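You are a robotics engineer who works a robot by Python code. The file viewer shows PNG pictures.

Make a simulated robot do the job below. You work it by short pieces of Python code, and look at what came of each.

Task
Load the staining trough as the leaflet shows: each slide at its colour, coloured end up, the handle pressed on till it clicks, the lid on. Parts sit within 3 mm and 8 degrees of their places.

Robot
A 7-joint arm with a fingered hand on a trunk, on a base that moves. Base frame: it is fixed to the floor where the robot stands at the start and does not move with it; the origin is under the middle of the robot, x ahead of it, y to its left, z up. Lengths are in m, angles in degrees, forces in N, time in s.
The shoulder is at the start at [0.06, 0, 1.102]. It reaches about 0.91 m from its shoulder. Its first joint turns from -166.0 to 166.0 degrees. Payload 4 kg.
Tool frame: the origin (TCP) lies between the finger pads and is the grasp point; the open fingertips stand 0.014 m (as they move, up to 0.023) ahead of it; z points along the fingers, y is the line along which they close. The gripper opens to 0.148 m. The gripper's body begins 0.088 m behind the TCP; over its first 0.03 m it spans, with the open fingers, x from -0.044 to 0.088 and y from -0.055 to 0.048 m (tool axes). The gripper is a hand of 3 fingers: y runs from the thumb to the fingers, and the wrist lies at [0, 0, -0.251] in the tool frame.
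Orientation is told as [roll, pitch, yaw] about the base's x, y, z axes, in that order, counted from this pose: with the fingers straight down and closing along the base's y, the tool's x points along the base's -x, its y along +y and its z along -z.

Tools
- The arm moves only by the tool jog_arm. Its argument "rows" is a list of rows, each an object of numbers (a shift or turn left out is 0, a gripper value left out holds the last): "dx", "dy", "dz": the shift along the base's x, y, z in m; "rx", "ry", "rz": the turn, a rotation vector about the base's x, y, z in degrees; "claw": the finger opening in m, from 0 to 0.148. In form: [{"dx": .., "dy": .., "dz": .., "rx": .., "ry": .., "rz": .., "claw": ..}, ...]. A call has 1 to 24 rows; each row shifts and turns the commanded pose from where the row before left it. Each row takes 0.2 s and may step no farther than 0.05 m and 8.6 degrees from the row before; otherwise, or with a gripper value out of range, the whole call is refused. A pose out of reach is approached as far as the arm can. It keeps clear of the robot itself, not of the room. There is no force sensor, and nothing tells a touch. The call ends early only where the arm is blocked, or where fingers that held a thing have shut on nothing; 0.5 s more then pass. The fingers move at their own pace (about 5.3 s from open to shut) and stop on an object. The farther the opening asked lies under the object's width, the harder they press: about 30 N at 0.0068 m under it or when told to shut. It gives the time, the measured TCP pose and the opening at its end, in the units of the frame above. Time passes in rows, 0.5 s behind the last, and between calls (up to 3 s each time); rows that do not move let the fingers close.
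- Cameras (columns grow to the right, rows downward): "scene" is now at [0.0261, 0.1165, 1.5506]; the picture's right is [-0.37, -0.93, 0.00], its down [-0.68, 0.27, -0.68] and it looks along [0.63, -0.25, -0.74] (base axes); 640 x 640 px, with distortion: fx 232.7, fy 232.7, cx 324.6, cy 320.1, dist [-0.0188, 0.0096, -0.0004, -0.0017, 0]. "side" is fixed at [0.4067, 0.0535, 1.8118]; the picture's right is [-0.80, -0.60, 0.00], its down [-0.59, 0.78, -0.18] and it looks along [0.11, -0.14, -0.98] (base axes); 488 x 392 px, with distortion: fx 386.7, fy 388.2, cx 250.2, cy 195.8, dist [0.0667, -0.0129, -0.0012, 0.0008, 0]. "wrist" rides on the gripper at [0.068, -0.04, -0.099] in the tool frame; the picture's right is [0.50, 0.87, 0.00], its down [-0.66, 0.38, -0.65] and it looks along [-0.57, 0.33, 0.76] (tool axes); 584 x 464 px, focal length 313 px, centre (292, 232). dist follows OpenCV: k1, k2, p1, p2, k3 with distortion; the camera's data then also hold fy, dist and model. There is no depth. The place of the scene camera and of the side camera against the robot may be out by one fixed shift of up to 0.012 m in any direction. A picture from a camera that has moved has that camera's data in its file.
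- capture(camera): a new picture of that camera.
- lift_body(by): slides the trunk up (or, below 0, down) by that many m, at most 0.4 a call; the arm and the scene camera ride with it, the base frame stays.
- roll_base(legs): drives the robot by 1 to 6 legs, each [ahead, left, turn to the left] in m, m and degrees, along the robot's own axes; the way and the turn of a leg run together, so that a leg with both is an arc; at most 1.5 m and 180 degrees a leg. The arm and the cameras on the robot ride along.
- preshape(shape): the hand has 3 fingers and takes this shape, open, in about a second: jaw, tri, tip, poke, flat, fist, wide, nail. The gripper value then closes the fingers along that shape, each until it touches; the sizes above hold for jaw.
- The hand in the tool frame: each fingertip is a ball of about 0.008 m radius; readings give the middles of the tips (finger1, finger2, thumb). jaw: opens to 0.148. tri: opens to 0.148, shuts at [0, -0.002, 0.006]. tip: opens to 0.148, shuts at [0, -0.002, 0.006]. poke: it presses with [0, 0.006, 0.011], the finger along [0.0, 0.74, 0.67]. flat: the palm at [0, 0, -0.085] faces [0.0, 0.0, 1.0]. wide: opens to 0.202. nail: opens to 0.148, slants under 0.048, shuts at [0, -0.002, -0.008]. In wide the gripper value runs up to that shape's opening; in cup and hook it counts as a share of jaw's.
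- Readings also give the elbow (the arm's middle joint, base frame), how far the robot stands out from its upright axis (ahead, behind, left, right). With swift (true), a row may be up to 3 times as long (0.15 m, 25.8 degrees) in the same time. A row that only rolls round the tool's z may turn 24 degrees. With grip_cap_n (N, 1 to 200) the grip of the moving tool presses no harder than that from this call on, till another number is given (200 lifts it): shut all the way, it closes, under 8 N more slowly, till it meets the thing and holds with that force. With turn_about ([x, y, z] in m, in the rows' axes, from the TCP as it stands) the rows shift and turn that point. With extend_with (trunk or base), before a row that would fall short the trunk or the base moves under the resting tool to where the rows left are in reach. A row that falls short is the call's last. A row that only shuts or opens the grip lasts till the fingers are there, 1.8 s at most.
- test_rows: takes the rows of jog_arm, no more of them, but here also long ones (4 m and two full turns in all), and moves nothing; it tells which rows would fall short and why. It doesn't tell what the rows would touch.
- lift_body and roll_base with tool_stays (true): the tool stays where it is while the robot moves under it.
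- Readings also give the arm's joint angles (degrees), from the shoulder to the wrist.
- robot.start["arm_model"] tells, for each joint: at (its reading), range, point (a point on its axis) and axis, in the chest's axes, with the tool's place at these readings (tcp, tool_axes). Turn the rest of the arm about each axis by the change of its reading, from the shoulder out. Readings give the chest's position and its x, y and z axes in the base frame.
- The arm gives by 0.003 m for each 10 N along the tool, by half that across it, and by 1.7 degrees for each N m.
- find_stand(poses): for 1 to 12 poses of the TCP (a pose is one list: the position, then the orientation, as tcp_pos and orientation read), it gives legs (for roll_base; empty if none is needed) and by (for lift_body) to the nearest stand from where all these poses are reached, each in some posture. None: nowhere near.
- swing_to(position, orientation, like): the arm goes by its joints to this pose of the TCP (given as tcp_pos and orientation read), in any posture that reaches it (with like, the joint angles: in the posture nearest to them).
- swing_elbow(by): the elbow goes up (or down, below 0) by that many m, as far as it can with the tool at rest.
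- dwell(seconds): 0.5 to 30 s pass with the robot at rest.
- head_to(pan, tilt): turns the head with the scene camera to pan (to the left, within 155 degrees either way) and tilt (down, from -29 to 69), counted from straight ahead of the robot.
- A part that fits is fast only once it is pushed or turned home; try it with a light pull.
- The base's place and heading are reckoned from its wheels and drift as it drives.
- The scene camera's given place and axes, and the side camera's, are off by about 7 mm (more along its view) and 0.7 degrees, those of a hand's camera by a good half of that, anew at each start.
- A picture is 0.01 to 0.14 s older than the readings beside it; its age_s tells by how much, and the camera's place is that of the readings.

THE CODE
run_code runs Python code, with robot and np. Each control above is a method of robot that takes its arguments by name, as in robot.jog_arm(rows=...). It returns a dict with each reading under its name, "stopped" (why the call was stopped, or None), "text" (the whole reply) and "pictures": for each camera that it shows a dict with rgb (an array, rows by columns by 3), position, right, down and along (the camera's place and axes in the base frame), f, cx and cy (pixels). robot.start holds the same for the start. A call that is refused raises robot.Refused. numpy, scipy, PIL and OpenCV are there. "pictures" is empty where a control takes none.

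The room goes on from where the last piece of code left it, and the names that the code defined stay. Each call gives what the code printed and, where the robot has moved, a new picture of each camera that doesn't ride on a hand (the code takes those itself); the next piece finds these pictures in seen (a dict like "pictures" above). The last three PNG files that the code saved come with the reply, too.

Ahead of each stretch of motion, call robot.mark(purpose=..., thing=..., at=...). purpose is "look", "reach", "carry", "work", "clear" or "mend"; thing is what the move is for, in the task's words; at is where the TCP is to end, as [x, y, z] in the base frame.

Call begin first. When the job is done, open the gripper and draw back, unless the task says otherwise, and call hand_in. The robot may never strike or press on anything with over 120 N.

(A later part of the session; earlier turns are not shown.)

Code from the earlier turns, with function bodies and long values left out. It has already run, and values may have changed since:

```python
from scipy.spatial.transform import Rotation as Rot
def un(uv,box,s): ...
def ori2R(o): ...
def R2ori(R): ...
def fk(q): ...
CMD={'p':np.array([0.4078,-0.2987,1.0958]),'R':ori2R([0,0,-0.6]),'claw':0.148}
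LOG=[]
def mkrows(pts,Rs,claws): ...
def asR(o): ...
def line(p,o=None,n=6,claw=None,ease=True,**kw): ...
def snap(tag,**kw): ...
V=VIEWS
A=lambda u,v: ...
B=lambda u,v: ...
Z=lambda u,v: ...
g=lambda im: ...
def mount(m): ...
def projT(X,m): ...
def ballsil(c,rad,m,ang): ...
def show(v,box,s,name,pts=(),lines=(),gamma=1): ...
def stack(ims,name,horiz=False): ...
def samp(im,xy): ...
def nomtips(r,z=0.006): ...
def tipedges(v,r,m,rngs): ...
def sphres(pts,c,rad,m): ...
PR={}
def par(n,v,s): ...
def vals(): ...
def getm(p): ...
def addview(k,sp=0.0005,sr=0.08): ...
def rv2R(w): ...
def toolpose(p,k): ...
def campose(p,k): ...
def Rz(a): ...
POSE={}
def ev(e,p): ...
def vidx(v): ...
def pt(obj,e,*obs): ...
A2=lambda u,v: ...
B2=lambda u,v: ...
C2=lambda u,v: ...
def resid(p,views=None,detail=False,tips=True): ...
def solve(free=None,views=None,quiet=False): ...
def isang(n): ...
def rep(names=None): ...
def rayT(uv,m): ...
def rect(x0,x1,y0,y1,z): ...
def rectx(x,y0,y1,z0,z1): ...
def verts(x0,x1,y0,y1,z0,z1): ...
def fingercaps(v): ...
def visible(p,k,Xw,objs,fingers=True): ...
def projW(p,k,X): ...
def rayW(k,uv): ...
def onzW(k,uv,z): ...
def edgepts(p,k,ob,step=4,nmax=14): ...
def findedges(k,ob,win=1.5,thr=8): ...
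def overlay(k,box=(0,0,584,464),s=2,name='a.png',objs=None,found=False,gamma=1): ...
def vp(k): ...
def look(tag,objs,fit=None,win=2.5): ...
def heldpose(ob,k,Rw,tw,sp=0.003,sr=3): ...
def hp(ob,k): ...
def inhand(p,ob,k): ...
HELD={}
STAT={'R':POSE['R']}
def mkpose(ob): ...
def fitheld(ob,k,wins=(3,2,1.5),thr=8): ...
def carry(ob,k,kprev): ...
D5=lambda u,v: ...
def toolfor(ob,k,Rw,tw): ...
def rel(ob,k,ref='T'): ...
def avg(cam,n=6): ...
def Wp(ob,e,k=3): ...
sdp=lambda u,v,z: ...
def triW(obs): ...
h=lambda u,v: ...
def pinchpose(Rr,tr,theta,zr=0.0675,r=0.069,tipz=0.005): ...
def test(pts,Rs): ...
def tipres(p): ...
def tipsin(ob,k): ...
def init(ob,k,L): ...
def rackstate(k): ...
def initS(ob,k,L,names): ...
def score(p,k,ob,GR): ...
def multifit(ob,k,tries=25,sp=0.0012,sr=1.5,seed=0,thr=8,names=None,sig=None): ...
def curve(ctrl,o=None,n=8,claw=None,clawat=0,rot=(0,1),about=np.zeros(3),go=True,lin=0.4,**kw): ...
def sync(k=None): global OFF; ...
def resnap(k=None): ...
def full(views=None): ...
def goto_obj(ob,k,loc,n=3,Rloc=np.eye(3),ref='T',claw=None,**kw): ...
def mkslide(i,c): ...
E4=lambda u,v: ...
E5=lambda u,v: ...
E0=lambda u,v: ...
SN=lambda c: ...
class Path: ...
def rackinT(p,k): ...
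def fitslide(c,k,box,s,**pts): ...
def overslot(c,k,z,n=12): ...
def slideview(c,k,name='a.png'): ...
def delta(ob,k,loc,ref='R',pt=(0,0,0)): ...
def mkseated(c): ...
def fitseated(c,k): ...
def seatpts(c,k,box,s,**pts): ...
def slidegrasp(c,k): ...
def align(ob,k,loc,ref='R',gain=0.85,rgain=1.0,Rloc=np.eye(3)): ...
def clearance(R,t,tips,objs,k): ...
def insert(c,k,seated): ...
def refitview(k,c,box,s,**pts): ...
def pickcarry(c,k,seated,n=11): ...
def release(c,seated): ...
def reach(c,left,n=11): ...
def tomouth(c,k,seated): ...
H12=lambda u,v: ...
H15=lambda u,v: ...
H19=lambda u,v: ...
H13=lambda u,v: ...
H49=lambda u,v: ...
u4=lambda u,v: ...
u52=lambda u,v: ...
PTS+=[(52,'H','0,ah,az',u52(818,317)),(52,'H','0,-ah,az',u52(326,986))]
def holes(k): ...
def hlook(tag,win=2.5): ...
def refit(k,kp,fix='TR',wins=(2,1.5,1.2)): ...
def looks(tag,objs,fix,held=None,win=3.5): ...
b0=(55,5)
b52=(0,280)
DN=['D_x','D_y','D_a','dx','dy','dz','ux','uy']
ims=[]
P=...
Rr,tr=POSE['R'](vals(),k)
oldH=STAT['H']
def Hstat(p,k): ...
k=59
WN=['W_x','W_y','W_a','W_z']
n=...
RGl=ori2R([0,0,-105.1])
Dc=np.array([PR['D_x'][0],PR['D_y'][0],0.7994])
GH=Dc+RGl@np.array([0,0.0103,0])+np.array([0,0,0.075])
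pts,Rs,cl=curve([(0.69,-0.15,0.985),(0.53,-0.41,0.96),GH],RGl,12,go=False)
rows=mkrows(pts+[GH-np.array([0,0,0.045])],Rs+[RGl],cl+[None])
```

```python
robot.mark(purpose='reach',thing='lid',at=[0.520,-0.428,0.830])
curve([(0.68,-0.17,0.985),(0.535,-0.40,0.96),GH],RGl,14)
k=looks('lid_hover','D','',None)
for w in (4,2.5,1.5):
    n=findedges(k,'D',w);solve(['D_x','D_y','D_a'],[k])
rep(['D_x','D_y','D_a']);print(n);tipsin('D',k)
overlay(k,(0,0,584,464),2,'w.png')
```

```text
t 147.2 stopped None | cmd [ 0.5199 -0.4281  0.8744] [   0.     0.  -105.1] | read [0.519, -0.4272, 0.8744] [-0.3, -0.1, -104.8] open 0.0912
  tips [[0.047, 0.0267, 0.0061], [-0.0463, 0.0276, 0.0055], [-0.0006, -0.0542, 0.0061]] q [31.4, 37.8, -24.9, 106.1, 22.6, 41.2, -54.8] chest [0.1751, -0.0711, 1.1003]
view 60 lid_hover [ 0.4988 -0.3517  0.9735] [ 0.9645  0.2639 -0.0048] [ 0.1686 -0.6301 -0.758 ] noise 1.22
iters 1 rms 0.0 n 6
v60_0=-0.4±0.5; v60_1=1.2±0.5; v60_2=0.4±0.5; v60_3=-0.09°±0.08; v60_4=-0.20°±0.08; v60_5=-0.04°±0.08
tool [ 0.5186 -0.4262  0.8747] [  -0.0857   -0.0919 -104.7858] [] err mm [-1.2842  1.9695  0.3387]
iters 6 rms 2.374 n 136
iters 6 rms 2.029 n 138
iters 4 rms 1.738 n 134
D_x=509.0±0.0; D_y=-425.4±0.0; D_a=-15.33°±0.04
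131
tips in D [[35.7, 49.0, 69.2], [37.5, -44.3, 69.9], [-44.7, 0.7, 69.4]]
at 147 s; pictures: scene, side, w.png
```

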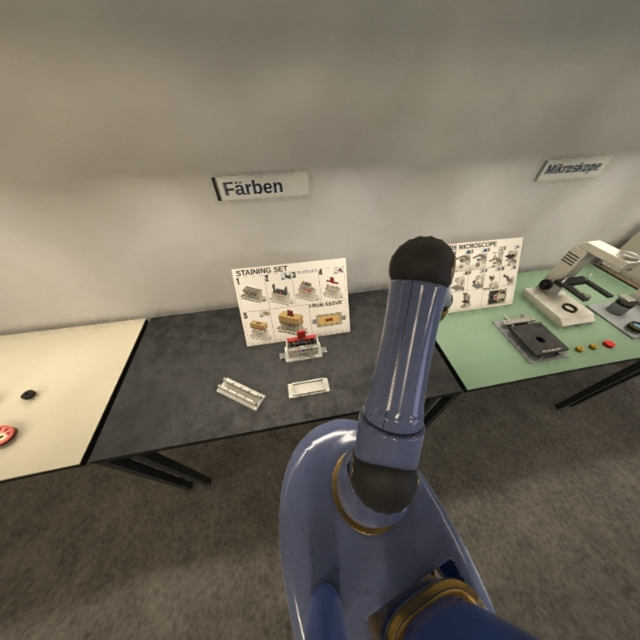

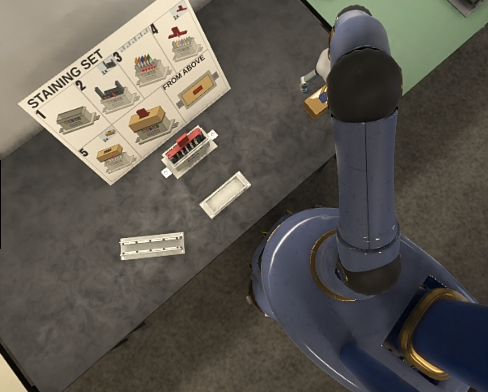

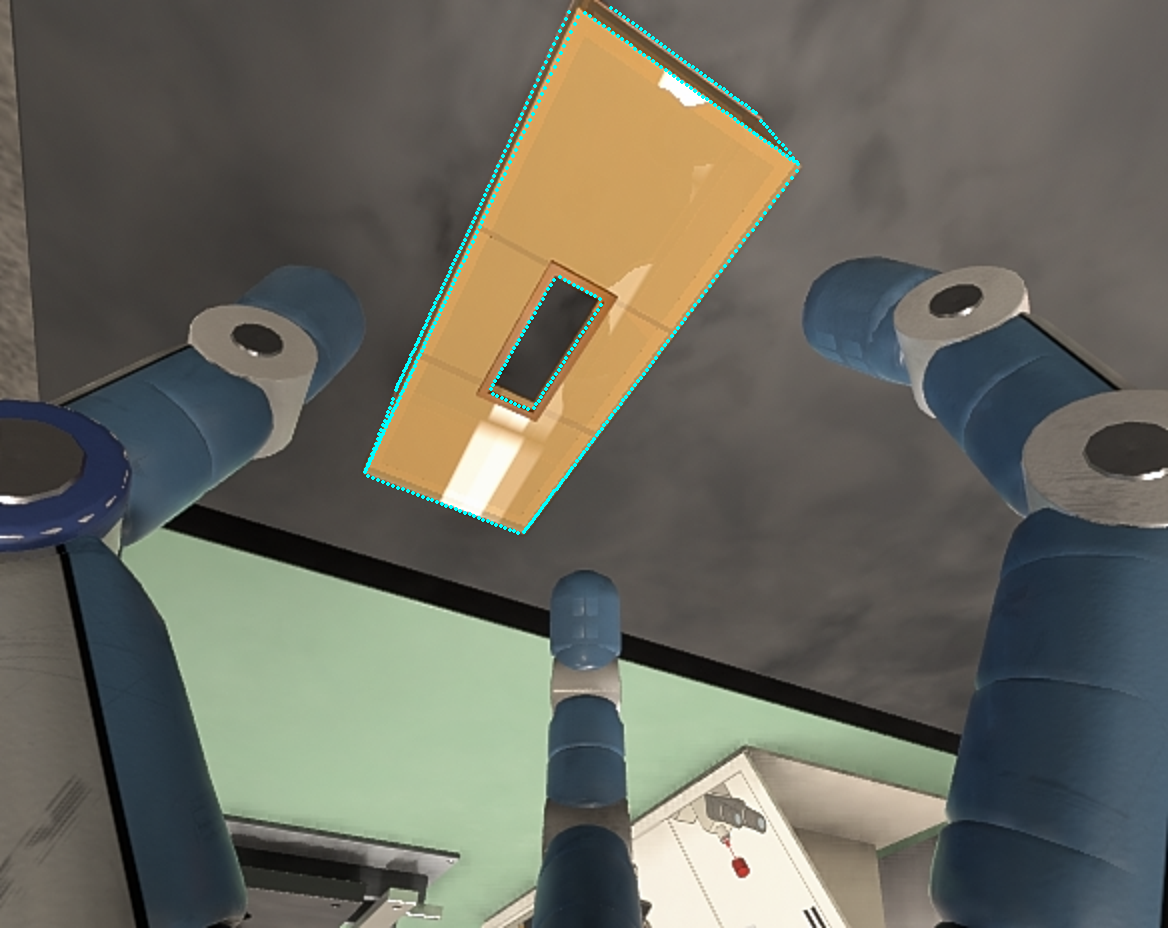

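```python
SIDE_open=avg('side',8);SCENE_open=avg('scene',8)
DN=['D_x','D_y','D_a','dx','dy','dz','ux','uy','de']
for w in (1.5,1.2):
    for kk in (60,13,49): findedges(kk,'D',w)
    solve(DN+vp(60),[0,13,49,52,60])
rep(DN+vp(60));tipsin('D',60)
RD,tD=POSE['D'](vals(),60)
G=CMD['p']+RD@np.array([0.0007,-0.0012,0]);G[2]=0.8305
P=Path().curve([np.r_[G[:2],0.855],G],None,5)
P.go()
Path().hold(2,0.0).go(grip_cap_n=7)
k=looks('lid_grip','D','',None)
heldpose('D',k,*STAT['D'](vals(),k));fitheld('D',k,(4,2.5,1.5));tipsin('D',k)
overlay(k,(0,0,584,464),2,'w.png')
```

```text
iters 4 rms 1.404 n 1334
iters 3 rms 1.367 n 1338
D_x=509.4±0.1; D_y=-425.5±0.1; D_a=-15.16°±0.06; dx=24.8±0.0; dy=60.1±0.1; dz=40.2±0.1; ux=6.2±0.0; uy=17.1±0.0; de=0.2±0.0; v60_0=-0.1±0.1; v60_1=0.9±0.1; v60_2=0.7±0.2; v60_3=-0.09°±0.06; v60_4=-0.31°±0.06; v60_5=-0.05°±0.06
tips in D [[35.8, 48.6, 69.5], [37.3, -44.7, 70.2], [-44.8, 0.5, 69.6]]
t 148.7 stopped None | cmd [ 0.5203 -0.4295  0.8305] [   0.     0.  -105.1] | read [0.5197, -0.4301, 0.8305] [-0.3, -0.1, -104.8] open 0.0912
  tips [[0.047, 0.0267, 0.0061], [-0.0463, 0.0276, 0.0055], [-0.0006, -0.0542, 0.0061]] q [33.9, 43.3, -21.7, 105.5, 25.0, 36.2, -56.7] chest [0.1751, -0.0711, 1.1003]
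t 153.7 stopped None | cmd [ 0.5203 -0.4295  0.8305] [   0.     0.  -105.1] | read [0.5198, -0.4298, 0.8304] [-0.3, -0.1, -104.8] open 0.0603
  tips [[0.0016, 0.0083, 0.0059], [-0.0259, 0.0154, 0.0041], [-0.0007, -0.0572, 0.0064]] q [33.9, 43.3, -21.7, 105.6, 25.1, 36.1, -56.7] chest [0.1751, -0.0711, 1.1003]
view 61 lid_grip [ 0.5005 -0.3535  0.9297] [ 0.965   0.2621 -0.0056] [ 0.1671 -0.6313 -0.7572] noise 1.67
iters 1 rms 0.0 n 6
v61_0=-0.1±0.5; v61_1=0.6±0.5; v61_2=0.5±0.5; v61_3=-0.06°±0.08; v61_4=-0.21°±0.08; v61_5=-0.04°±0.08
tool [ 0.5201 -0.429   0.831 ] [  -0.0857   -0.1008 -104.8414] [] err mm [-0.1514  0.4437  0.4598]
iters 4 rms 1.51 n 22
hD61_0=3.1±1.1; hD61_1=-0.1±0.1; hD61_2=-0.5±0.5; hD61_3=0.56°±0.18; hD61_4=-1.13°±1.13; hD61_5=0.50°±0.12
D world [ 0.5097 -0.4229  0.8   ] [ -1.1402   0.5475 -15.6643] 16
tips in D [[19.7, -1.9, 25.2], [27.1, -29.4, 26.6], [-45.8, -5.2, 24.2]]
at 154 s; pictures: scene, side, w.png
```

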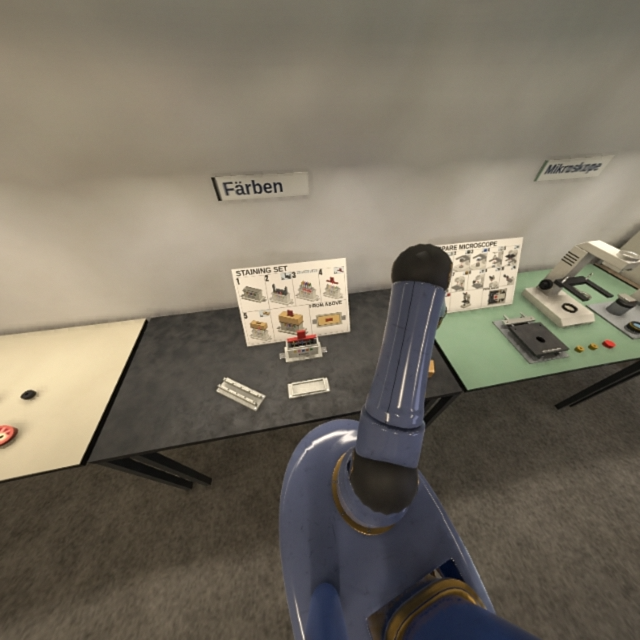

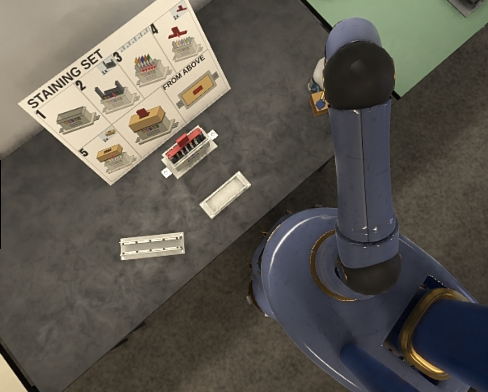

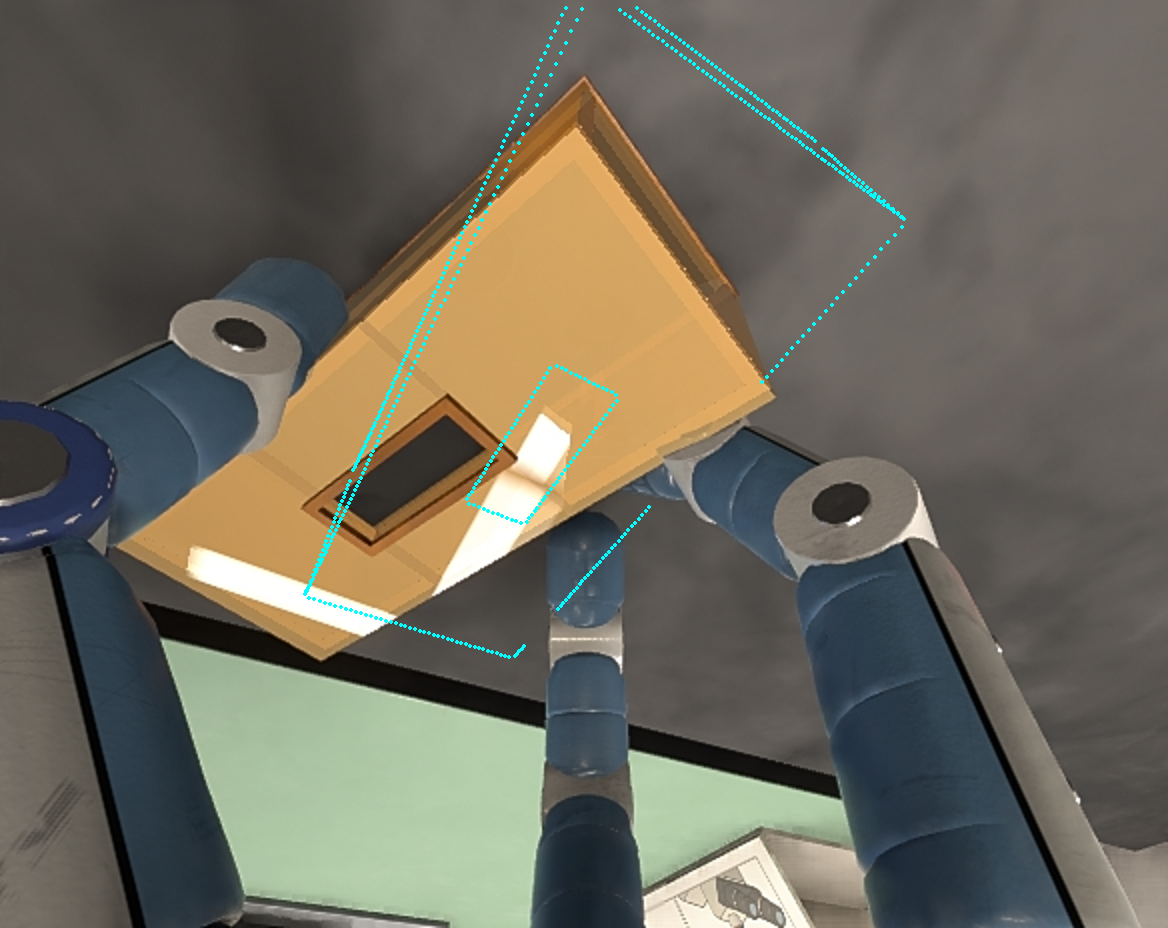

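```python
k=61
init('D',k,[('-dx,dy,dz',h(579,123)),('dx,dy,dz',h(776,397)),('dx,-dy,dz',h(322,660)),('-dx,-dy,dz',h(117,545)),('-dx-de,dy+de,0',h(585,75)),('dx+de,dy+de,0',h(740,292))])
fitheld('D',k,(2.5,1.5,1.2));tipsin('D',k)
Rh,th=inhand(vals(),'D',k);print('in hand',th*1000,Rot.from_matrix(Rh).as_euler('xyz',degrees=True))
overlay(k,(0,0,584,464),2,'w.png')
r=robot.capture(camera='wrist');print({a:b for a,b in r.items() if a not in('pictures',)})
```

```text
iters 12 rms 0.947 n 18
iters 5 rms 1.317 n 112
hD61_0=-0.3±0.0; hD61_1=0.0±0.0; hD61_2=-0.1±0.1; hD61_3=0.54°±0.07; hD61_4=0.19°±0.04; hD61_5=-0.15°±0.03
D world [ 0.4905 -0.4353  0.8012] [ -0.154   -2.4715 -35.9098] 106
tips in D [[28.5, 26.8, 22.7], [45.0, 3.7, 23.8], [-31.8, 1.1, 24.9]]
in hand [-13.593  -26.9573  29.8564] [179.9709   2.5152 111.0738]
{'stopped': None, 'text': 'taken', 'taken': ''}
at 154 s; pictures: w.png
```

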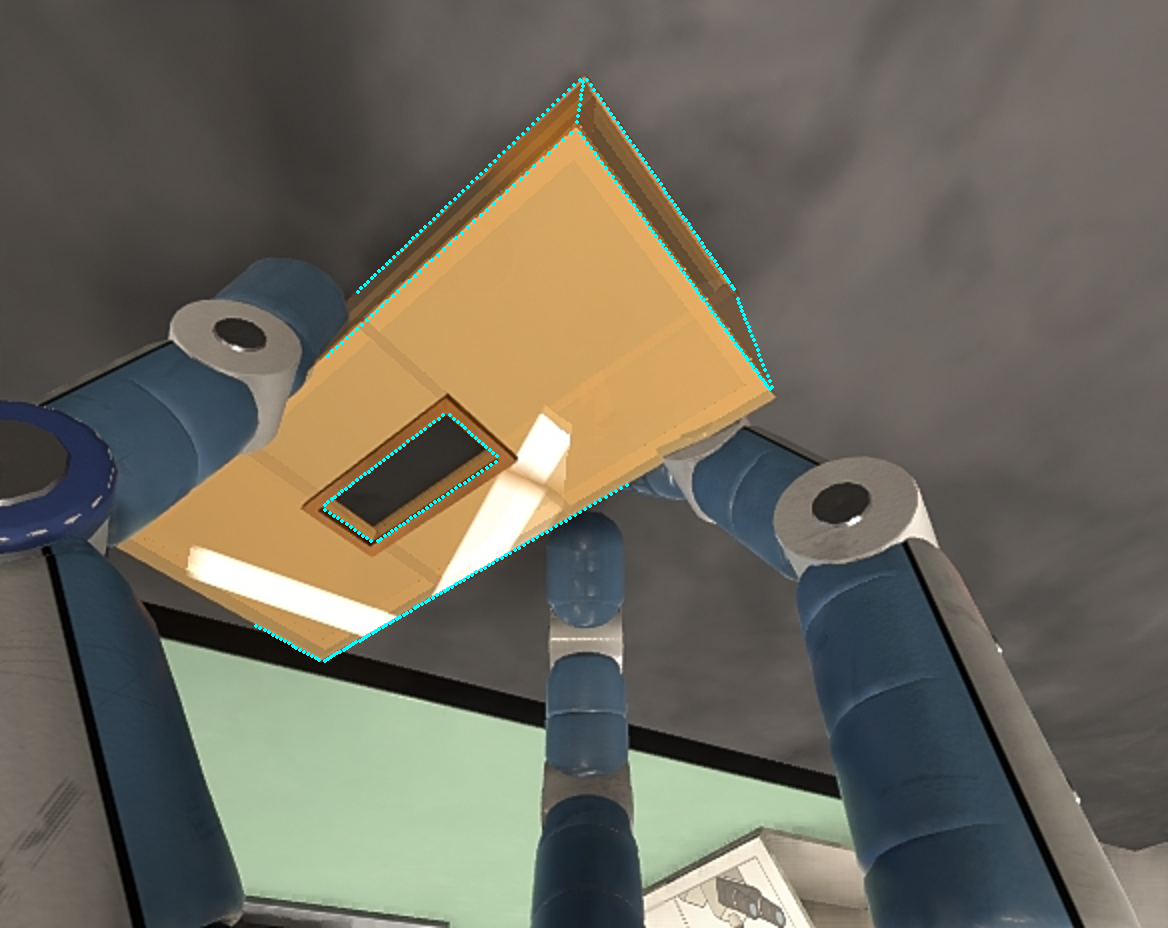

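```python
last=robot.dwell(seconds=0.5);print(last['time_s'],last['opening'],last['fingertips'],last['tcp_pos'])
k=looks('lid_grip2','D','','D');fitheld('D',k,(3,2,1.2));tipsin('D',k)
overlay(k,(130,130,480,400),3.5,'w.png')
```

```text
154.2 0.0604 [[0.0016, 0.0083, 0.0059], [-0.0259, 0.0154, 0.0041], [-0.0007, -0.0572, 0.0064]] [0.5199, -0.4298, 0.8304]
view 62 lid_grip2 [ 0.5005 -0.3535  0.9297] [ 0.965   0.2622 -0.0056] [ 0.1671 -0.6314 -0.7572] noise 2.9
iters 1 rms 0.0 n 6
v62_0=-0.1±0.5; v62_1=0.4±0.5; v62_2=0.3±0.5; v62_3=-0.04°±0.08; v62_4=-0.15°±0.08; v62_5=-0.03°±0.08
tool [ 0.5202 -0.4292  0.8308] [  -0.1508   -0.1013 -104.8297] [] err mm [-0.0712  0.2548  0.3242]
iters 3 rms 1.159 n 108
hD62_0=-0.3±0.0; hD62_1=0.0±0.0; hD62_2=0.1±0.1; hD62_3=0.20°±0.07; hD62_4=0.06°±0.04; hD62_5=0.24°±0.04
D world [ 0.4904 -0.4356  0.801 ] [ -0.1917  -2.2067 -36.1392] 102
tips in D [[28.3, 27.1, 22.9], [45.0, 4.1, 24.0], [-31.8, 1.1, 24.8]]
at 154 s; pictures: scene, side, w.png
```

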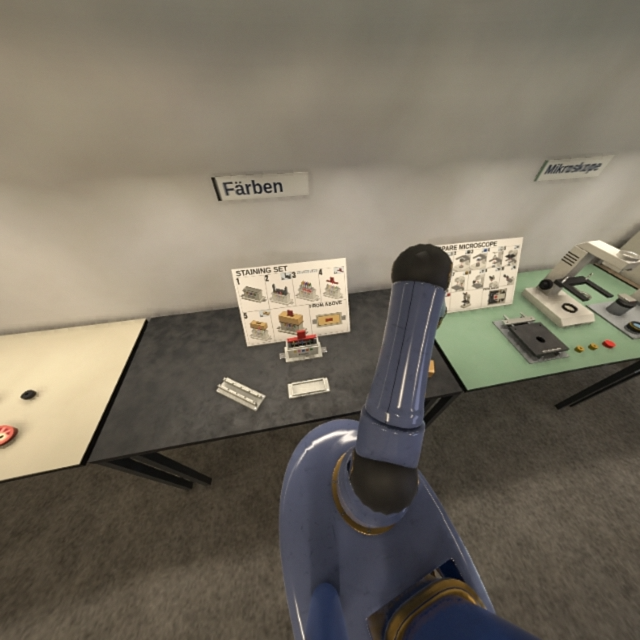

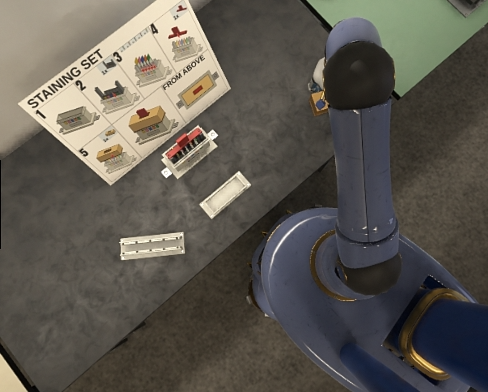

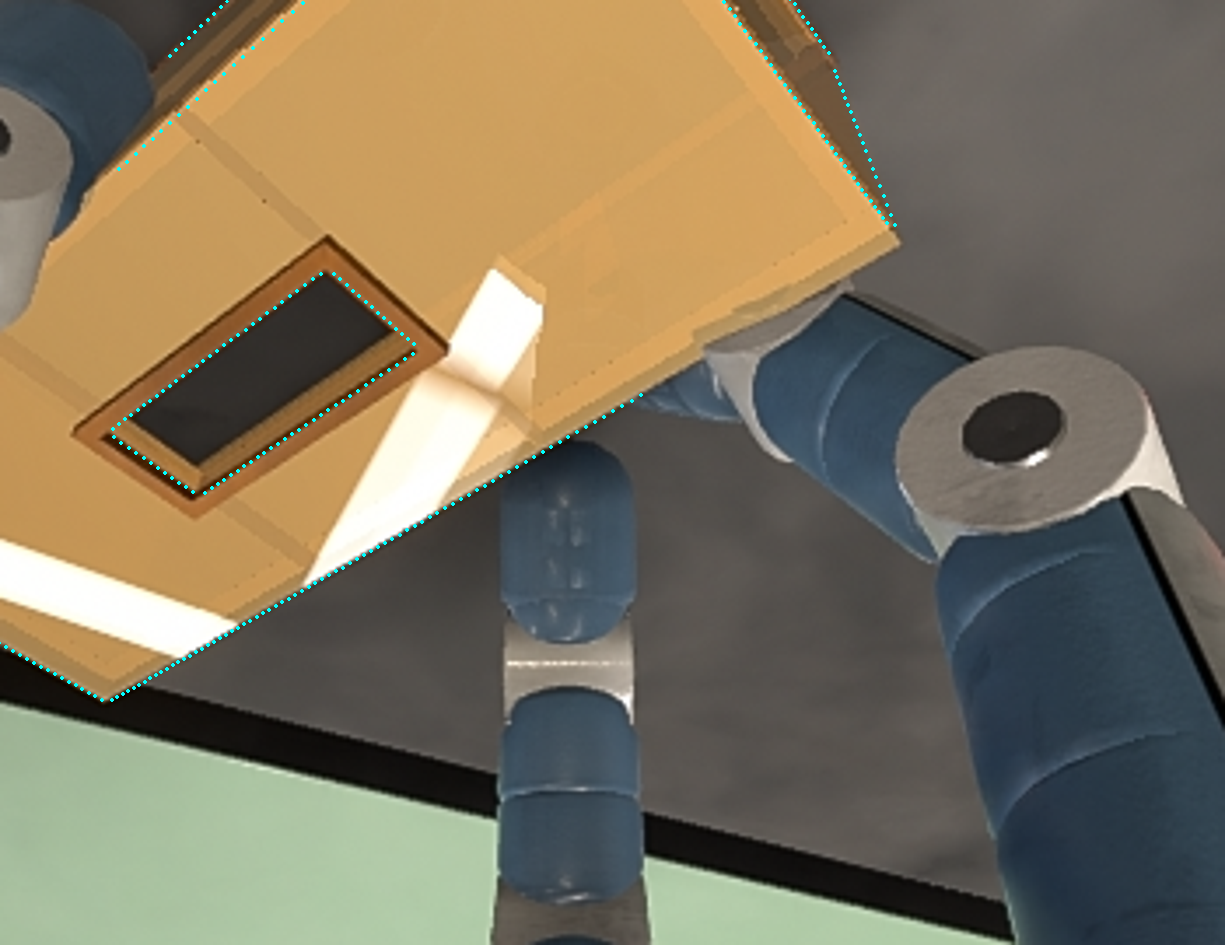

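```python
robot.mark(purpose='mend',thing='lid',at=[0.499,-0.442,0.8305])
Path().hold(1,0.112).go(grip_cap_n=25)
k=looks('lid_open','D','','D');fitheld('D',k,(6,4,2,1.2));tipsin('D',k)
overlay(k,(0,0,584,464),2,'w.png')
```

```text
t 155.6 stopped None | cmd [ 0.5203 -0.4295  0.8305] [   0.     0.  -105.1] | read [0.5199, -0.4297, 0.8305] [-0.3, -0.1, -104.8] open 0.1076
  tips [[0.0544, 0.032, 0.006], [-0.0546, 0.0314, 0.0059], [-0.0005, -0.0645, 0.0057]] q [33.9, 43.3, -21.7, 105.6, 25.1, 36.1, -56.7] chest [0.1751, -0.071, 1.1003]
view 63 lid_open [ 0.5005 -0.3534  0.9298] [ 0.965   0.2622 -0.0059] [ 0.1669 -0.6315 -0.7571] noise 1.64
iters 1 rms 0.0 n 6
v63_0=-0.0±0.5; v63_1=0.3±0.5; v63_2=0.2±0.5; v63_3=-0.03°±0.08; v63_4=-0.11°±0.08; v63_5=-0.02°±0.08
tool [ 0.5202 -0.4293  0.8308] [  -0.2052   -0.1066 -104.8201] [] err mm [-0.0575  0.2206  0.3292]
iters 4 rms 1.457 n 32
hD63_0=-2.4±0.1; hD63_1=0.5±0.1; hD63_2=3.2±0.2; hD63_3=2.88°±0.19; hD63_4=1.39°±0.15; hD63_5=2.17°±0.09
D world [ 0.4888 -0.4358  0.7989] [ -0.0361   1.0292 -38.3082] 26
tips in D [[27.7, 87.2, 26.2], [70.6, -13.0, 27.3], [-38.9, -1.6, 25.7]]
at 156 s; pictures: scene, side, w.png
```

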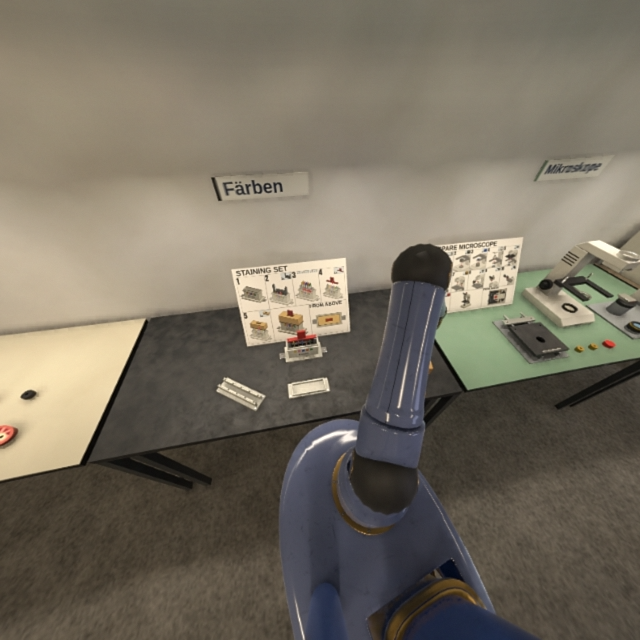

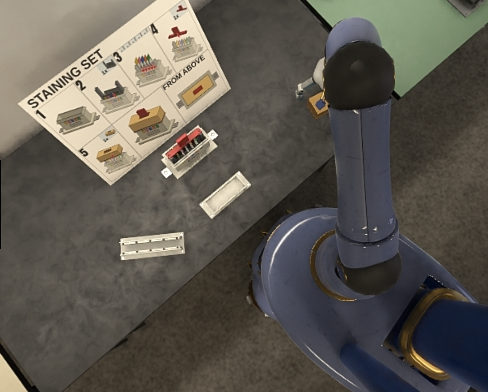

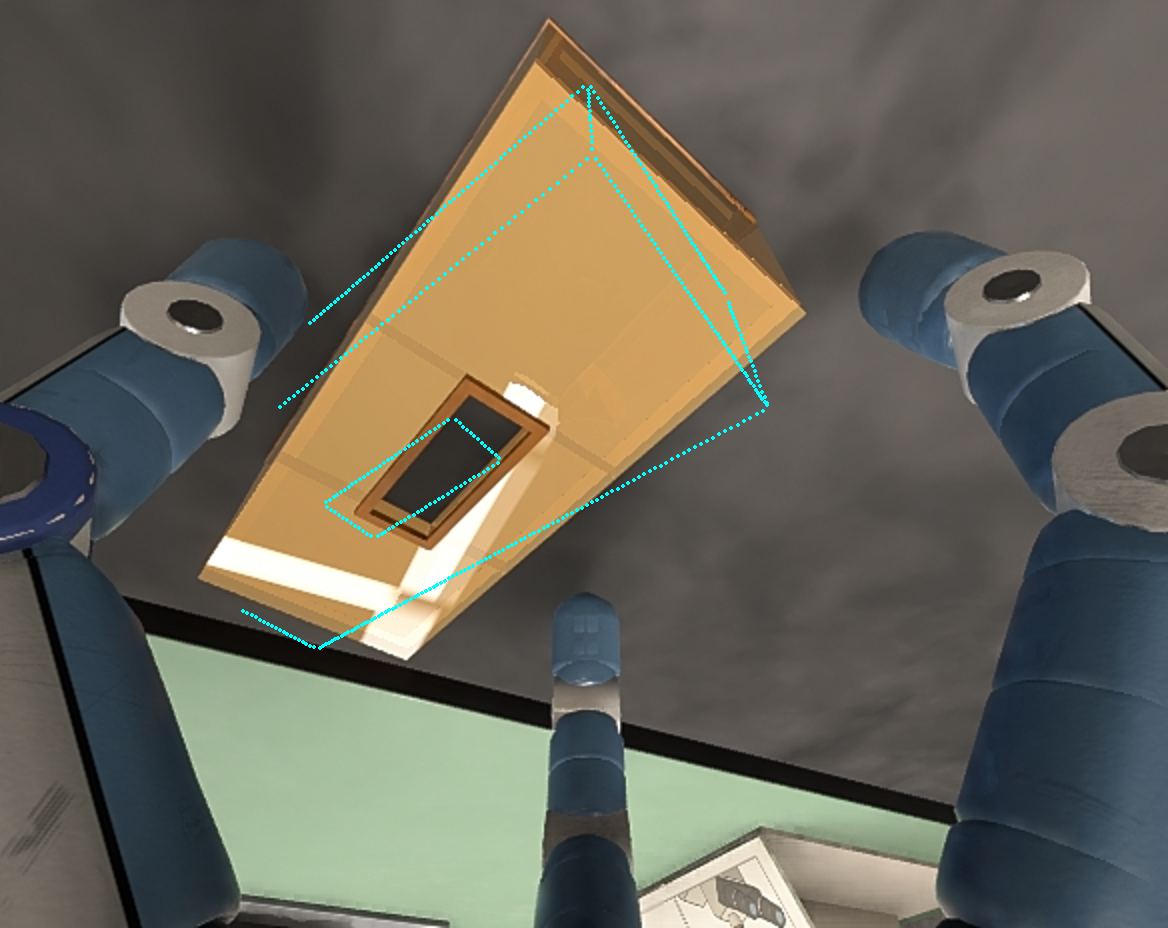

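```python
k=63
init('D',k,[('-dx,dy,dz',h(537,61)),('dx,dy,dz',h(806,313)),('dx,-dy,dz',h(406,660)),('-dx,-dy,dz',h(198,576)),('-dx-de,dy+de,0',h(548,17)),('dx+de,dy+de,0',h(757,217))])
fitheld('D',k,(2.5,1.5,1.2));tipsin('D',k)
Rh,th=inhand(vals(),'D',k);print('in hand',th*1000,Rot.from_matrix(Rh).as_euler('xyz',degrees=True))
overlay(k,(0,0,584,464),2,'w.png')
for c,l in LOG:
    pass
prev=None
for c,l in LOG:
    key=(round(c['claw'],4))
    if key!=prev: print(l['time_s'],key,l['opening'],l['fingertips'])
    prev=key
```

```text
iters 9 rms 1.103 n 18
iters 1 rms 1.2 n 142
hD63_0=-0.1±0.0; hD63_1=-0.1±0.0; hD63_2=-0.1±0.0; hD63_3=0.42°±0.05; hD63_4=0.02°±0.03; hD63_5=-0.12°±0.02
D world [ 0.4956 -0.431   0.7998] [ -0.1165   0.0146 -24.6211] 136
tips in D [[43.9, 70.8, 25.0], [61.8, -36.7, 25.1], [-41.9, 0.3, 25.6]]
in hand [ -7.8805 -23.1895  31.149 ] [-179.9765    0.1694   99.8009]
4.0 0.11 0.1085 [[0.0544, 0.0309, 0.0059], [-0.0548, 0.0318, 0.006], [-0.0002, -0.0631, 0.0054]]
6.0 0.056 0.054 [[0.0298, 0.0184, 0.0059], [-0.0304, 0.0176, 0.007], [0.0004, -0.036, 0.0068]]
7.4 0.028 0.027 [[0.0191, 0.0107, 0.0059], [-0.0185, 0.0115, 0.0054], [-0.0005, -0.0227, 0.0067]]
9.7 0.0 0.0099 [[0.0055, 0.0062, 0.0041], [-0.0067, 0.0055, 0.0039], [0.0004, -0.011, 0.0051]]
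15.9 0.075 0.0747 [[0.0389, 0.0237, 0.0059], [-0.0395, 0.0229, 0.0061], [0.0001, -0.0442, 0.0059]]
19.3 0.14 0.1412 [[0.068, 0.0393, 0.0052], [-0.0684, 0.039, 0.0059], [-0.0002, -0.0782, 0.0058]]
20.8 0.134 0.1331 [[0.0636, 0.038, 0.0058], [-0.0648, 0.0374, 0.0055], [0.0008, -0.0767, 0.0064]]
23.1 0.114 0.1131 [[0.0516, 0.0295, 0.0068], [-0.0574, 0.0347, 0.006], [-0.0006, -0.0686, 0.005]]
32.8 0.136 0.1344 [[0.0659, 0.0383, 0.0062], [-0.0664, 0.0384, 0.0053], [-0.0004, -0.0756, 0.0048]]
34.9 0.114 0.1137 [[0.0524, 0.0307, 0.0065], [-0.0559, 0.033, 0.0054], [0.0004, -0.0704, 0.0063]]
45.3 0.134 0.1325 [[0.065, 0.037, 0.0057], [-0.0644, 0.0379, 0.0061], [-0.0002, -0.0747, 0.0047]]
49.6 0.024 0.0239 [[0.0174, 0.01, 0.0061], [-0.017, 0.0087, 0.0063], [-0.0006, -0.0201, 0.0055]]
52.3 0.0 0.0001 [[0.0066, 0.0036, 0.0063], [-0.0068, 0.0037, 0.0061], [0.0, -0.0091, 0.0054]]
62.2 0.023 0.0232 [[0.0167, 0.0104, 0.0052], [-0.017, 0.0107, 0.0065], [-0.0005, -0.019, 0.0062]]
67.2 0.0 0.0003 [[0.0067, 0.0053, 0.0066], [-0.0071, 0.0049, 0.0057], [-0.0003, -0.0079, 0.0061]]
76.4 0.023 0.0243 [[0.0174, 0.0103, 0.0066], [-0.0174, 0.01, 0.0053], [-0.0005, -0.0195, 0.0061]]
81.4 0.0 0.0035 [[0.0062, 0.0033, 0.0059], [-0.0072, 0.0042, 0.0045], [-0.0004, -0.0098, 0.0049]]
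91.5 0.023 0.0218 [[0.0165, 0.0098, 0.006], [-0.016, 0.0096, 0.0056], [-0.0002, -0.0203, 0.0058]]
96.7 0.0 0.0019 [[0.0069, 0.0047, 0.0048], [-0.0057, 0.0045, 0.0057], [-0.0001, -0.0085, 0.0062]]
106.1 0.023 0.0227 [[0.0158, 0.0093, 0.006], [-0.0173, 0.0092, 0.0058], [-0.0001, -0.0182, 0.0064]]
111.8 0.0 0.0 [[0.0067, 0.0046, 0.0059], [-0.0057, 0.0048, 0.0062], [-0.0005, -0.0085, 0.0057]]
121.2 0.023 0.0226 [[0.0171, 0.0102, 0.006], [-0.0168, 0.0089, 0.0061], [-0.0005, -0.0186, 0.0059]]
125.8 0.032 0.0316 [[0.0196, 0.0126, 0.0061], [-0.0199, 0.0121, 0.0051], [-0.001, -0.0243, 0.0051]]
127.5 0.028 0.0294 [[0.0187, 0.0109, 0.0063], [-0.0188, 0.0107, 0.006], [0.0001, -0.0221, 0.0066]]
129.9 0.0 0.0104 [[0.0086, 0.0068, 0.0047], [-0.0055, 0.0066, 0.0048], [0.0007, -0.0137, 0.0049]]
143.8 0.092 0.0912 [[0.047, 0.0267, 0.0061], [-0.0463, 0.0276, 0.0055], [-0.0006, -0.0542, 0.0061]]
153.7 0.0 0.0603 [[0.0016, 0.0083, 0.0059], [-0.0259, 0.0154, 0.0041], [-0.0007, -0.0572, 0.0064]]
155.6 0.112 0.1076 [[0.0544, 0.032, 0.006], [-0.0546, 0.0314, 0.0059], [-0.0005, -0.0645, 0.0057]]
at 156 s; pictures: w.png
```

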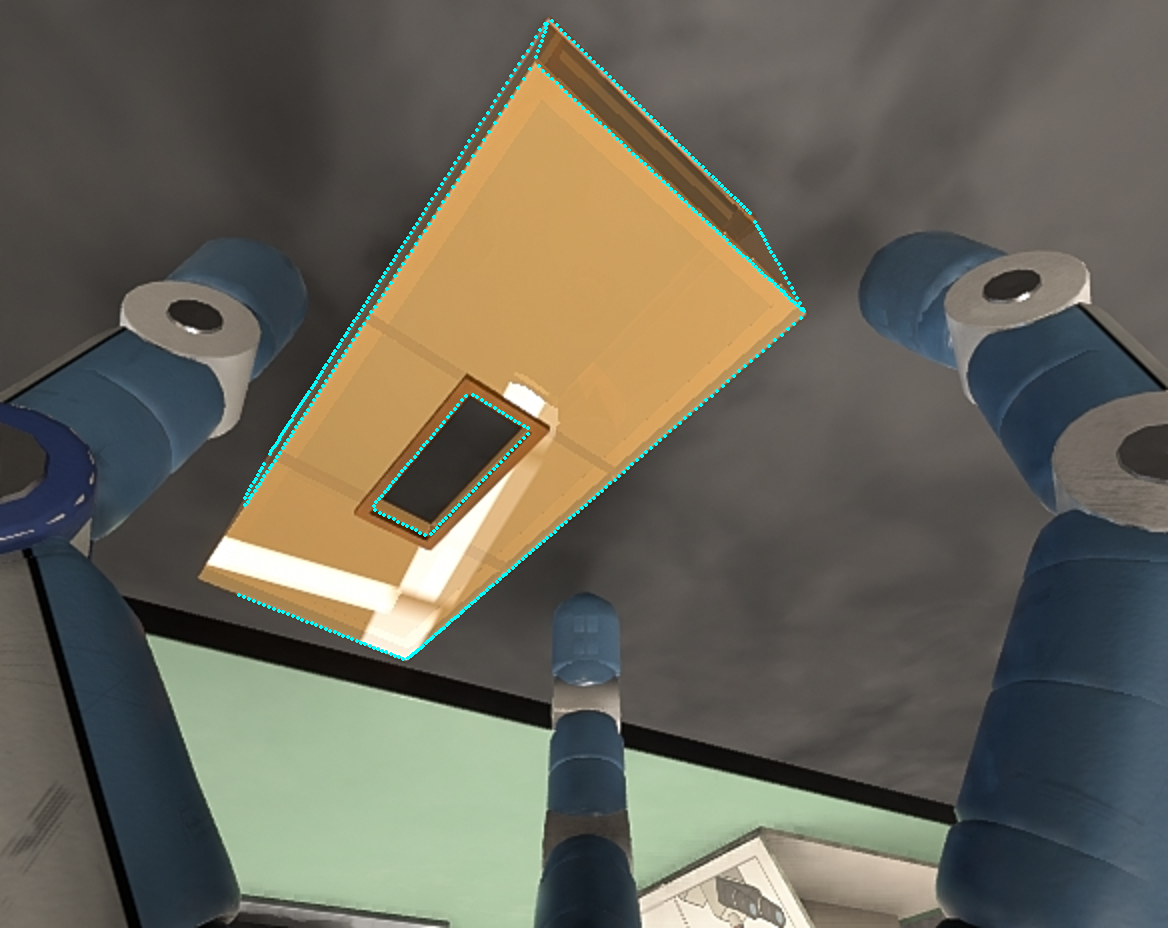

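```python
RD,tD=POSE['D'](vals(),63);yawD=Rot.from_matrix(RD).as_euler('xyz',degrees=True)[2]
RG=ori2R([0.2,0.1,yawD-90-0.25]);G=tD+RD@np.array([0.0104,0,0]);G[2]=0.8305
print(G,R2ori(RG))
robot.mark(purpose='mend',thing='lid',at=[float(x) for x in G])
P=Path().curve([G],RG,4,claw=0.088).hold(1,0.062).hold(1)
P.go(grip_cap_n=25)
k=looks('lid_grip3','D','',None)
heldpose('D',k,RD,tD);fitheld('D',k,(6,4,2.5,1.5));tipsin('D',k)
overlay(k,(0,0,584,464),2,'w.png')
```

```text
[ 0.5051 -0.4353  0.8305] [   0.2       0.1    -114.8711]
t 158.2 stopped None | cmd [ 0.5051 -0.4353  0.8305] [   0.2     0.1  -114.87] | read [0.5031, -0.435, 0.8309] [0.2, -0.1, -114.7] open 0.0614
  tips [[0.0238, 0.0179, 0.0039], [-0.0253, 0.0175, 0.0046], [0.0004, -0.0441, 0.006]] q [34.7, 43.0, -23.4, 107.1, 27.9, 35.4, -51.4] chest [0.1751, -0.071, 1.1003]
view 64 lid_grip3 [ 0.4973 -0.3577  0.9286] [0.9957 0.0922 0.0025] [ 0.0623 -0.6524 -0.7553] noise 1.37
iters 1 rms 0.0 n 6
v64_0=-0.0±0.5; v64_1=0.2±0.5; v64_2=0.2±0.5; v64_3=-0.02°±0.08; v64_4=-0.07°±0.08; v64_5=-0.01°±0.08
tool [ 0.5039 -0.4355  0.8305] [   0.2591   -0.0426 -114.7177] [] err mm [-1.1633 -0.1466  0.0027]
iters 5 rms 1.572 n 95
hD64_0=-0.0±0.0; hD64_1=-1.0±0.0; hD64_2=-0.2±0.1; hD64_3=2.07°±0.09; hD64_4=0.17°±0.04; hD64_5=0.73°±0.04
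D world [ 0.4938 -0.4299  0.8004] [  0.0432   2.0835 -25.3475] 89
tips in D [[28.2, 23.3, 27.3], [28.4, -25.8, 26.7], [-33.4, -0.8, 22.8]]
at 158 s; pictures: scene, side, w.png
```

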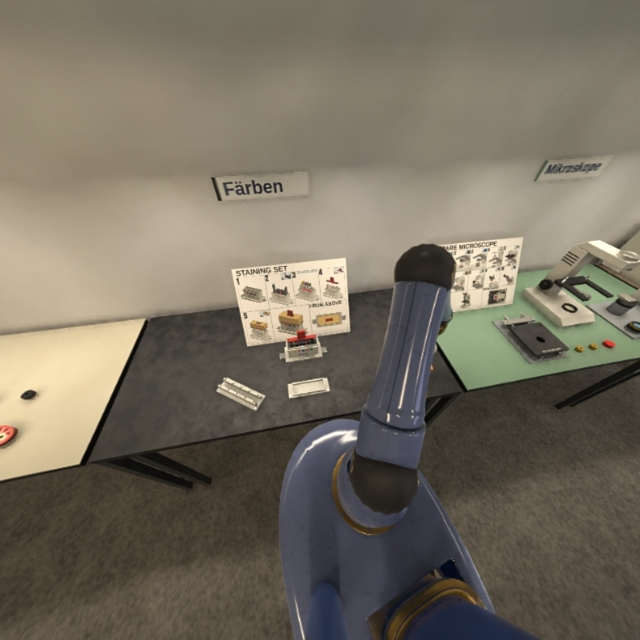

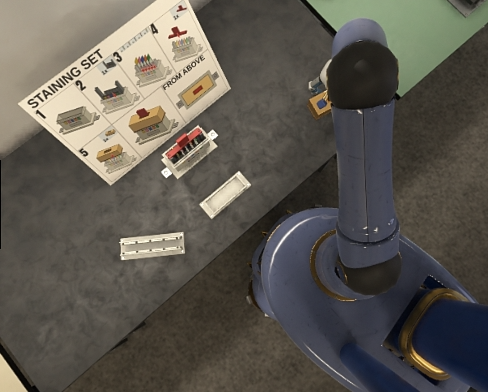

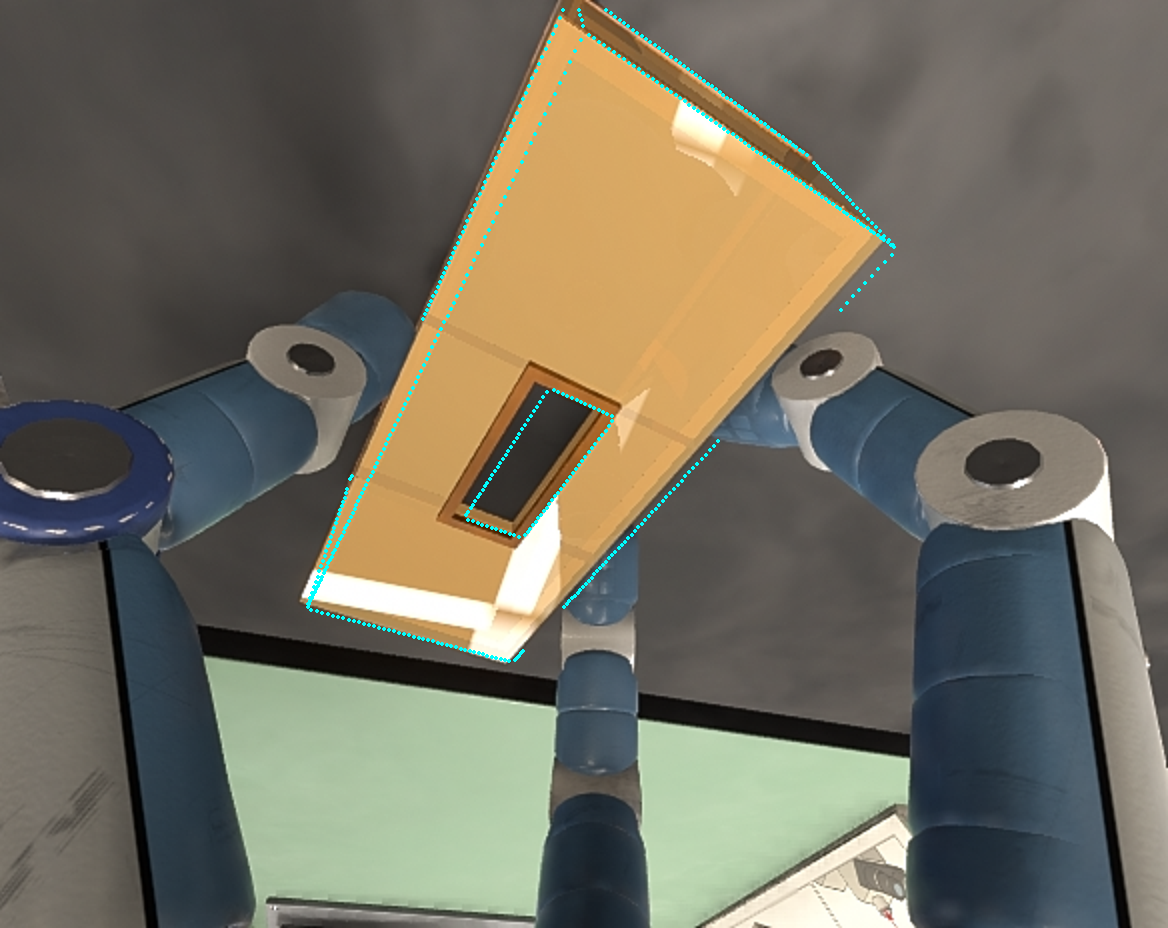

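```python
k=64
init('D',k,[('-dx,dy,dz',h(561,16)),('dx,dy,dz',h(885,241)),('dx,-dy,dz',h(510,660)),('-dx,-dy,dz',h(298,605)),('dx+de,dy+de,0',h(813,158))])
fitheld('D',k,(2,1.5,1.2));tipsin('D',k)
def ih(k):
    Rh,th=inhand(vals(),'D',k);print('in hand',(th*1000).round(2),Rot.from_matrix(Rh).as_euler('xyz',degrees=True).round(2))
ih(64)
RT,tT=POSE['T'](vals(),64)
Gs,RGs=toolfor('D',64,RT,tT+np.array([0,0,0.0621]));print(Gs,R2ori(RGs))
robot.mark(purpose='carry',thing='lid',at=[float(x) for x in Gs])
Path().steps([(0,0,0.004),(0,0,0.012),(0.001,0.002,0.024),(0.003,0.006,0.038)]).go()
k=looks('lid_lift','D','','D');fitheld('D',k,(2.5,1.5,1.2));tipsin('D',k);ih(k)
overlay(k,(0,0,584,464),2,'w.png')
```

```text
iters 9 rms 1.804 n 16
iters 4 rms 1.423 n 136
hD64_0=0.1±0.0; hD64_1=-0.1±0.0; hD64_2=0.2±0.0; hD64_3=-0.20°±0.07; hD64_4=0.23°±0.03; hD64_5=-0.06°±0.02
D world [ 0.4938 -0.43    0.8001] [ -0.0232  -1.4263 -24.7982] 130
tips in D [[30.0, 23.1, 25.8], [29.7, -26.0, 25.2], [-32.0, -0.4, 25.0]]
in hand [  0.76 -11.64  30.35] [-179.98    1.17   90.08]
[ 0.7283 -0.0839  0.8916] [  -1.1672   -0.0174 -102.1976]
t 159.5 stopped None | cmd [ 0.5081 -0.4293  0.8685] [   0.2     0.1  -114.87] | read [0.5083, -0.428, 0.8662] [0.3, -0.1, -114.7] open 0.0582
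  tips [[0.0249, 0.0194, 0.0047], [-0.0248, 0.02, 0.005], [-0.0004, -0.0422, 0.0073]] q [31.7, 38.0, -25.8, 108.2, 25.2, 39.1, -48.5] chest [0.1752, -0.0712, 1.1003]
view 65 lid_lift [ 0.4996 -0.3492  0.9646] [0.9955 0.0948 0.003 ] [ 0.0647 -0.6537 -0.754 ] noise 1.51
iters 1 rms 0.0 n 6
v65_0=-0.0±0.5; v65_1=0.1±0.5; v65_2=0.1±0.5; v65_3=-0.01°±0.08; v65_4=-0.05°±0.08; v65_5=-0.01°±0.08
tool [ 0.5078 -0.4278  0.8662] [   0.3317   -0.0903 -114.6386] [] err mm [-0.2928  1.4755 -2.335 ]
iters 3 rms 1.225 n 99
hD65_0=0.2±0.0; hD65_1=0.2±0.0; hD65_2=-0.9±0.1; hD65_3=-3.69°±0.16; hD65_4=0.04°±0.04; hD65_5=-0.21°±0.04
D world [ 0.4998 -0.4232  0.836 ] [ -0.0293  -5.1874 -24.506 ] 93
tips in D [[30.9, 23.9, 22.9], [31.4, -25.8, 22.6], [-30.7, -1.3, 25.6]]
in hand [ 0.95 -9.42 30.16] [-179.94    4.86   89.88]
at 159 s; pictures: scene, side, w.png
```

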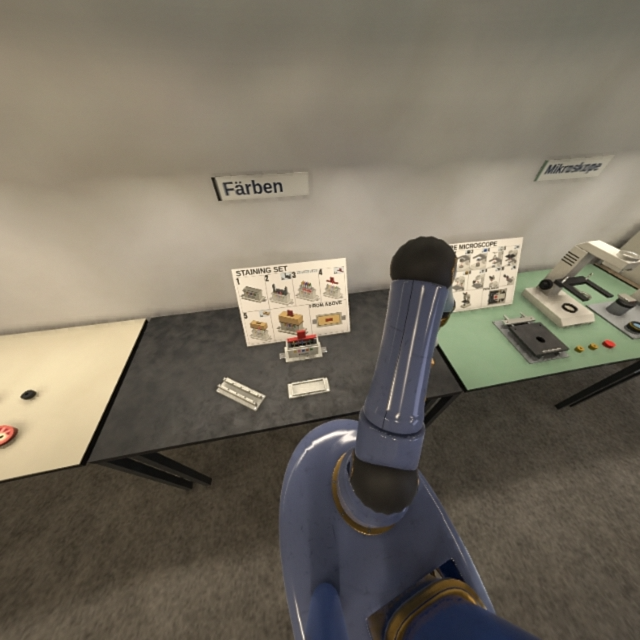

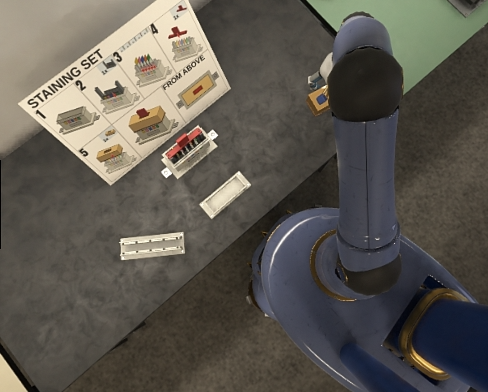

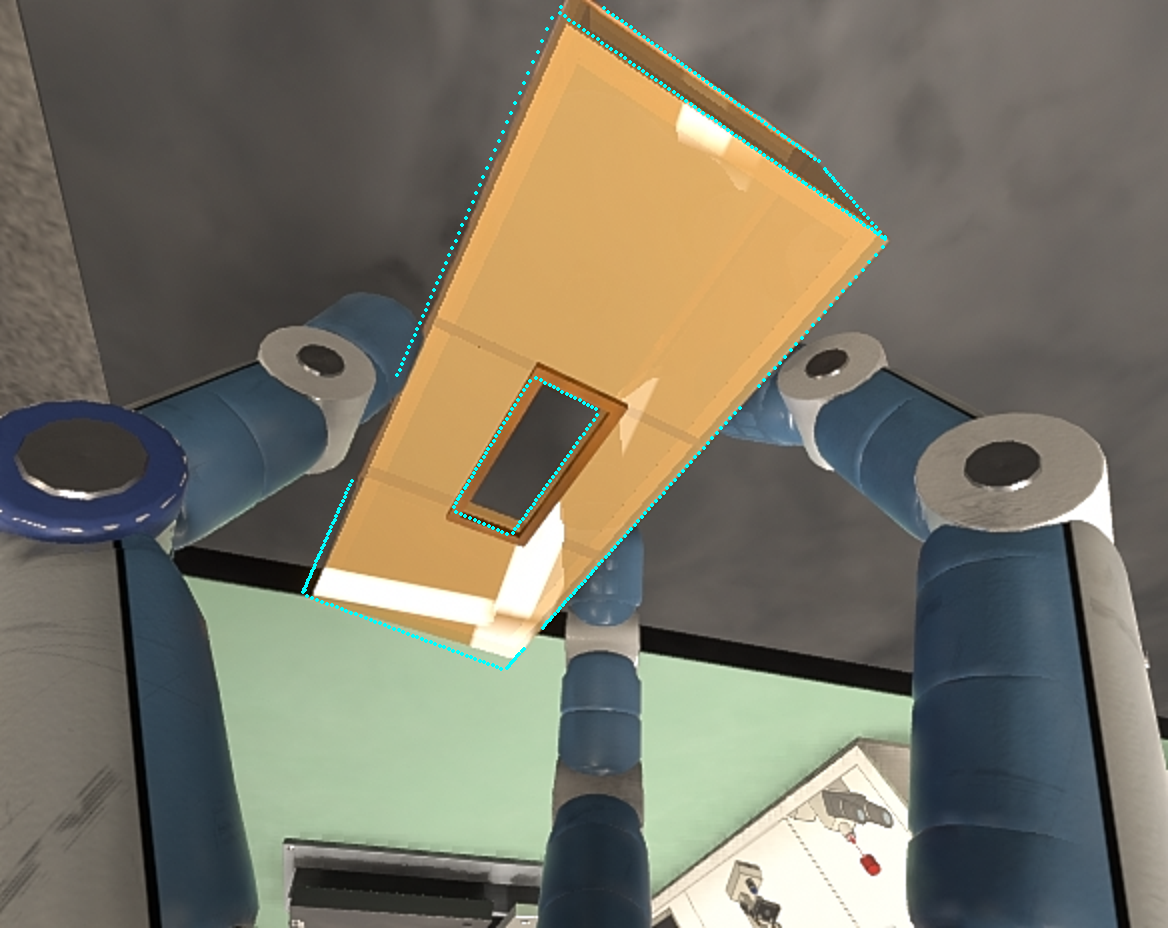

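```python
im=V[65]['rgb']
print([im[y,x].tolist() for x,y in [(330,110),(200,250),(262,57),(259,57),(345,39),(345,35),(170,303),(415,140),(230,290)]])
ims=[show(V[65],(250,0,330,60),9,None),show(V[65],(380,65,460,135),9,None)]
stack(ims,'a.png',True)
ims=[show(V[65],(140,230,280,345),5,None),show(V[65],(215,170,325,285),6,None)]
stack(ims,'b.png',True)
```

```text
[[220, 171, 101], [207, 159, 92], [155, 109, 57], [145, 111, 81], [166, 122, 69], [234, 184, 143], [173, 153, 100], [237, 178, 104], [207, 158, 92]]
at 159 s; pictures: a.png, b.png
```

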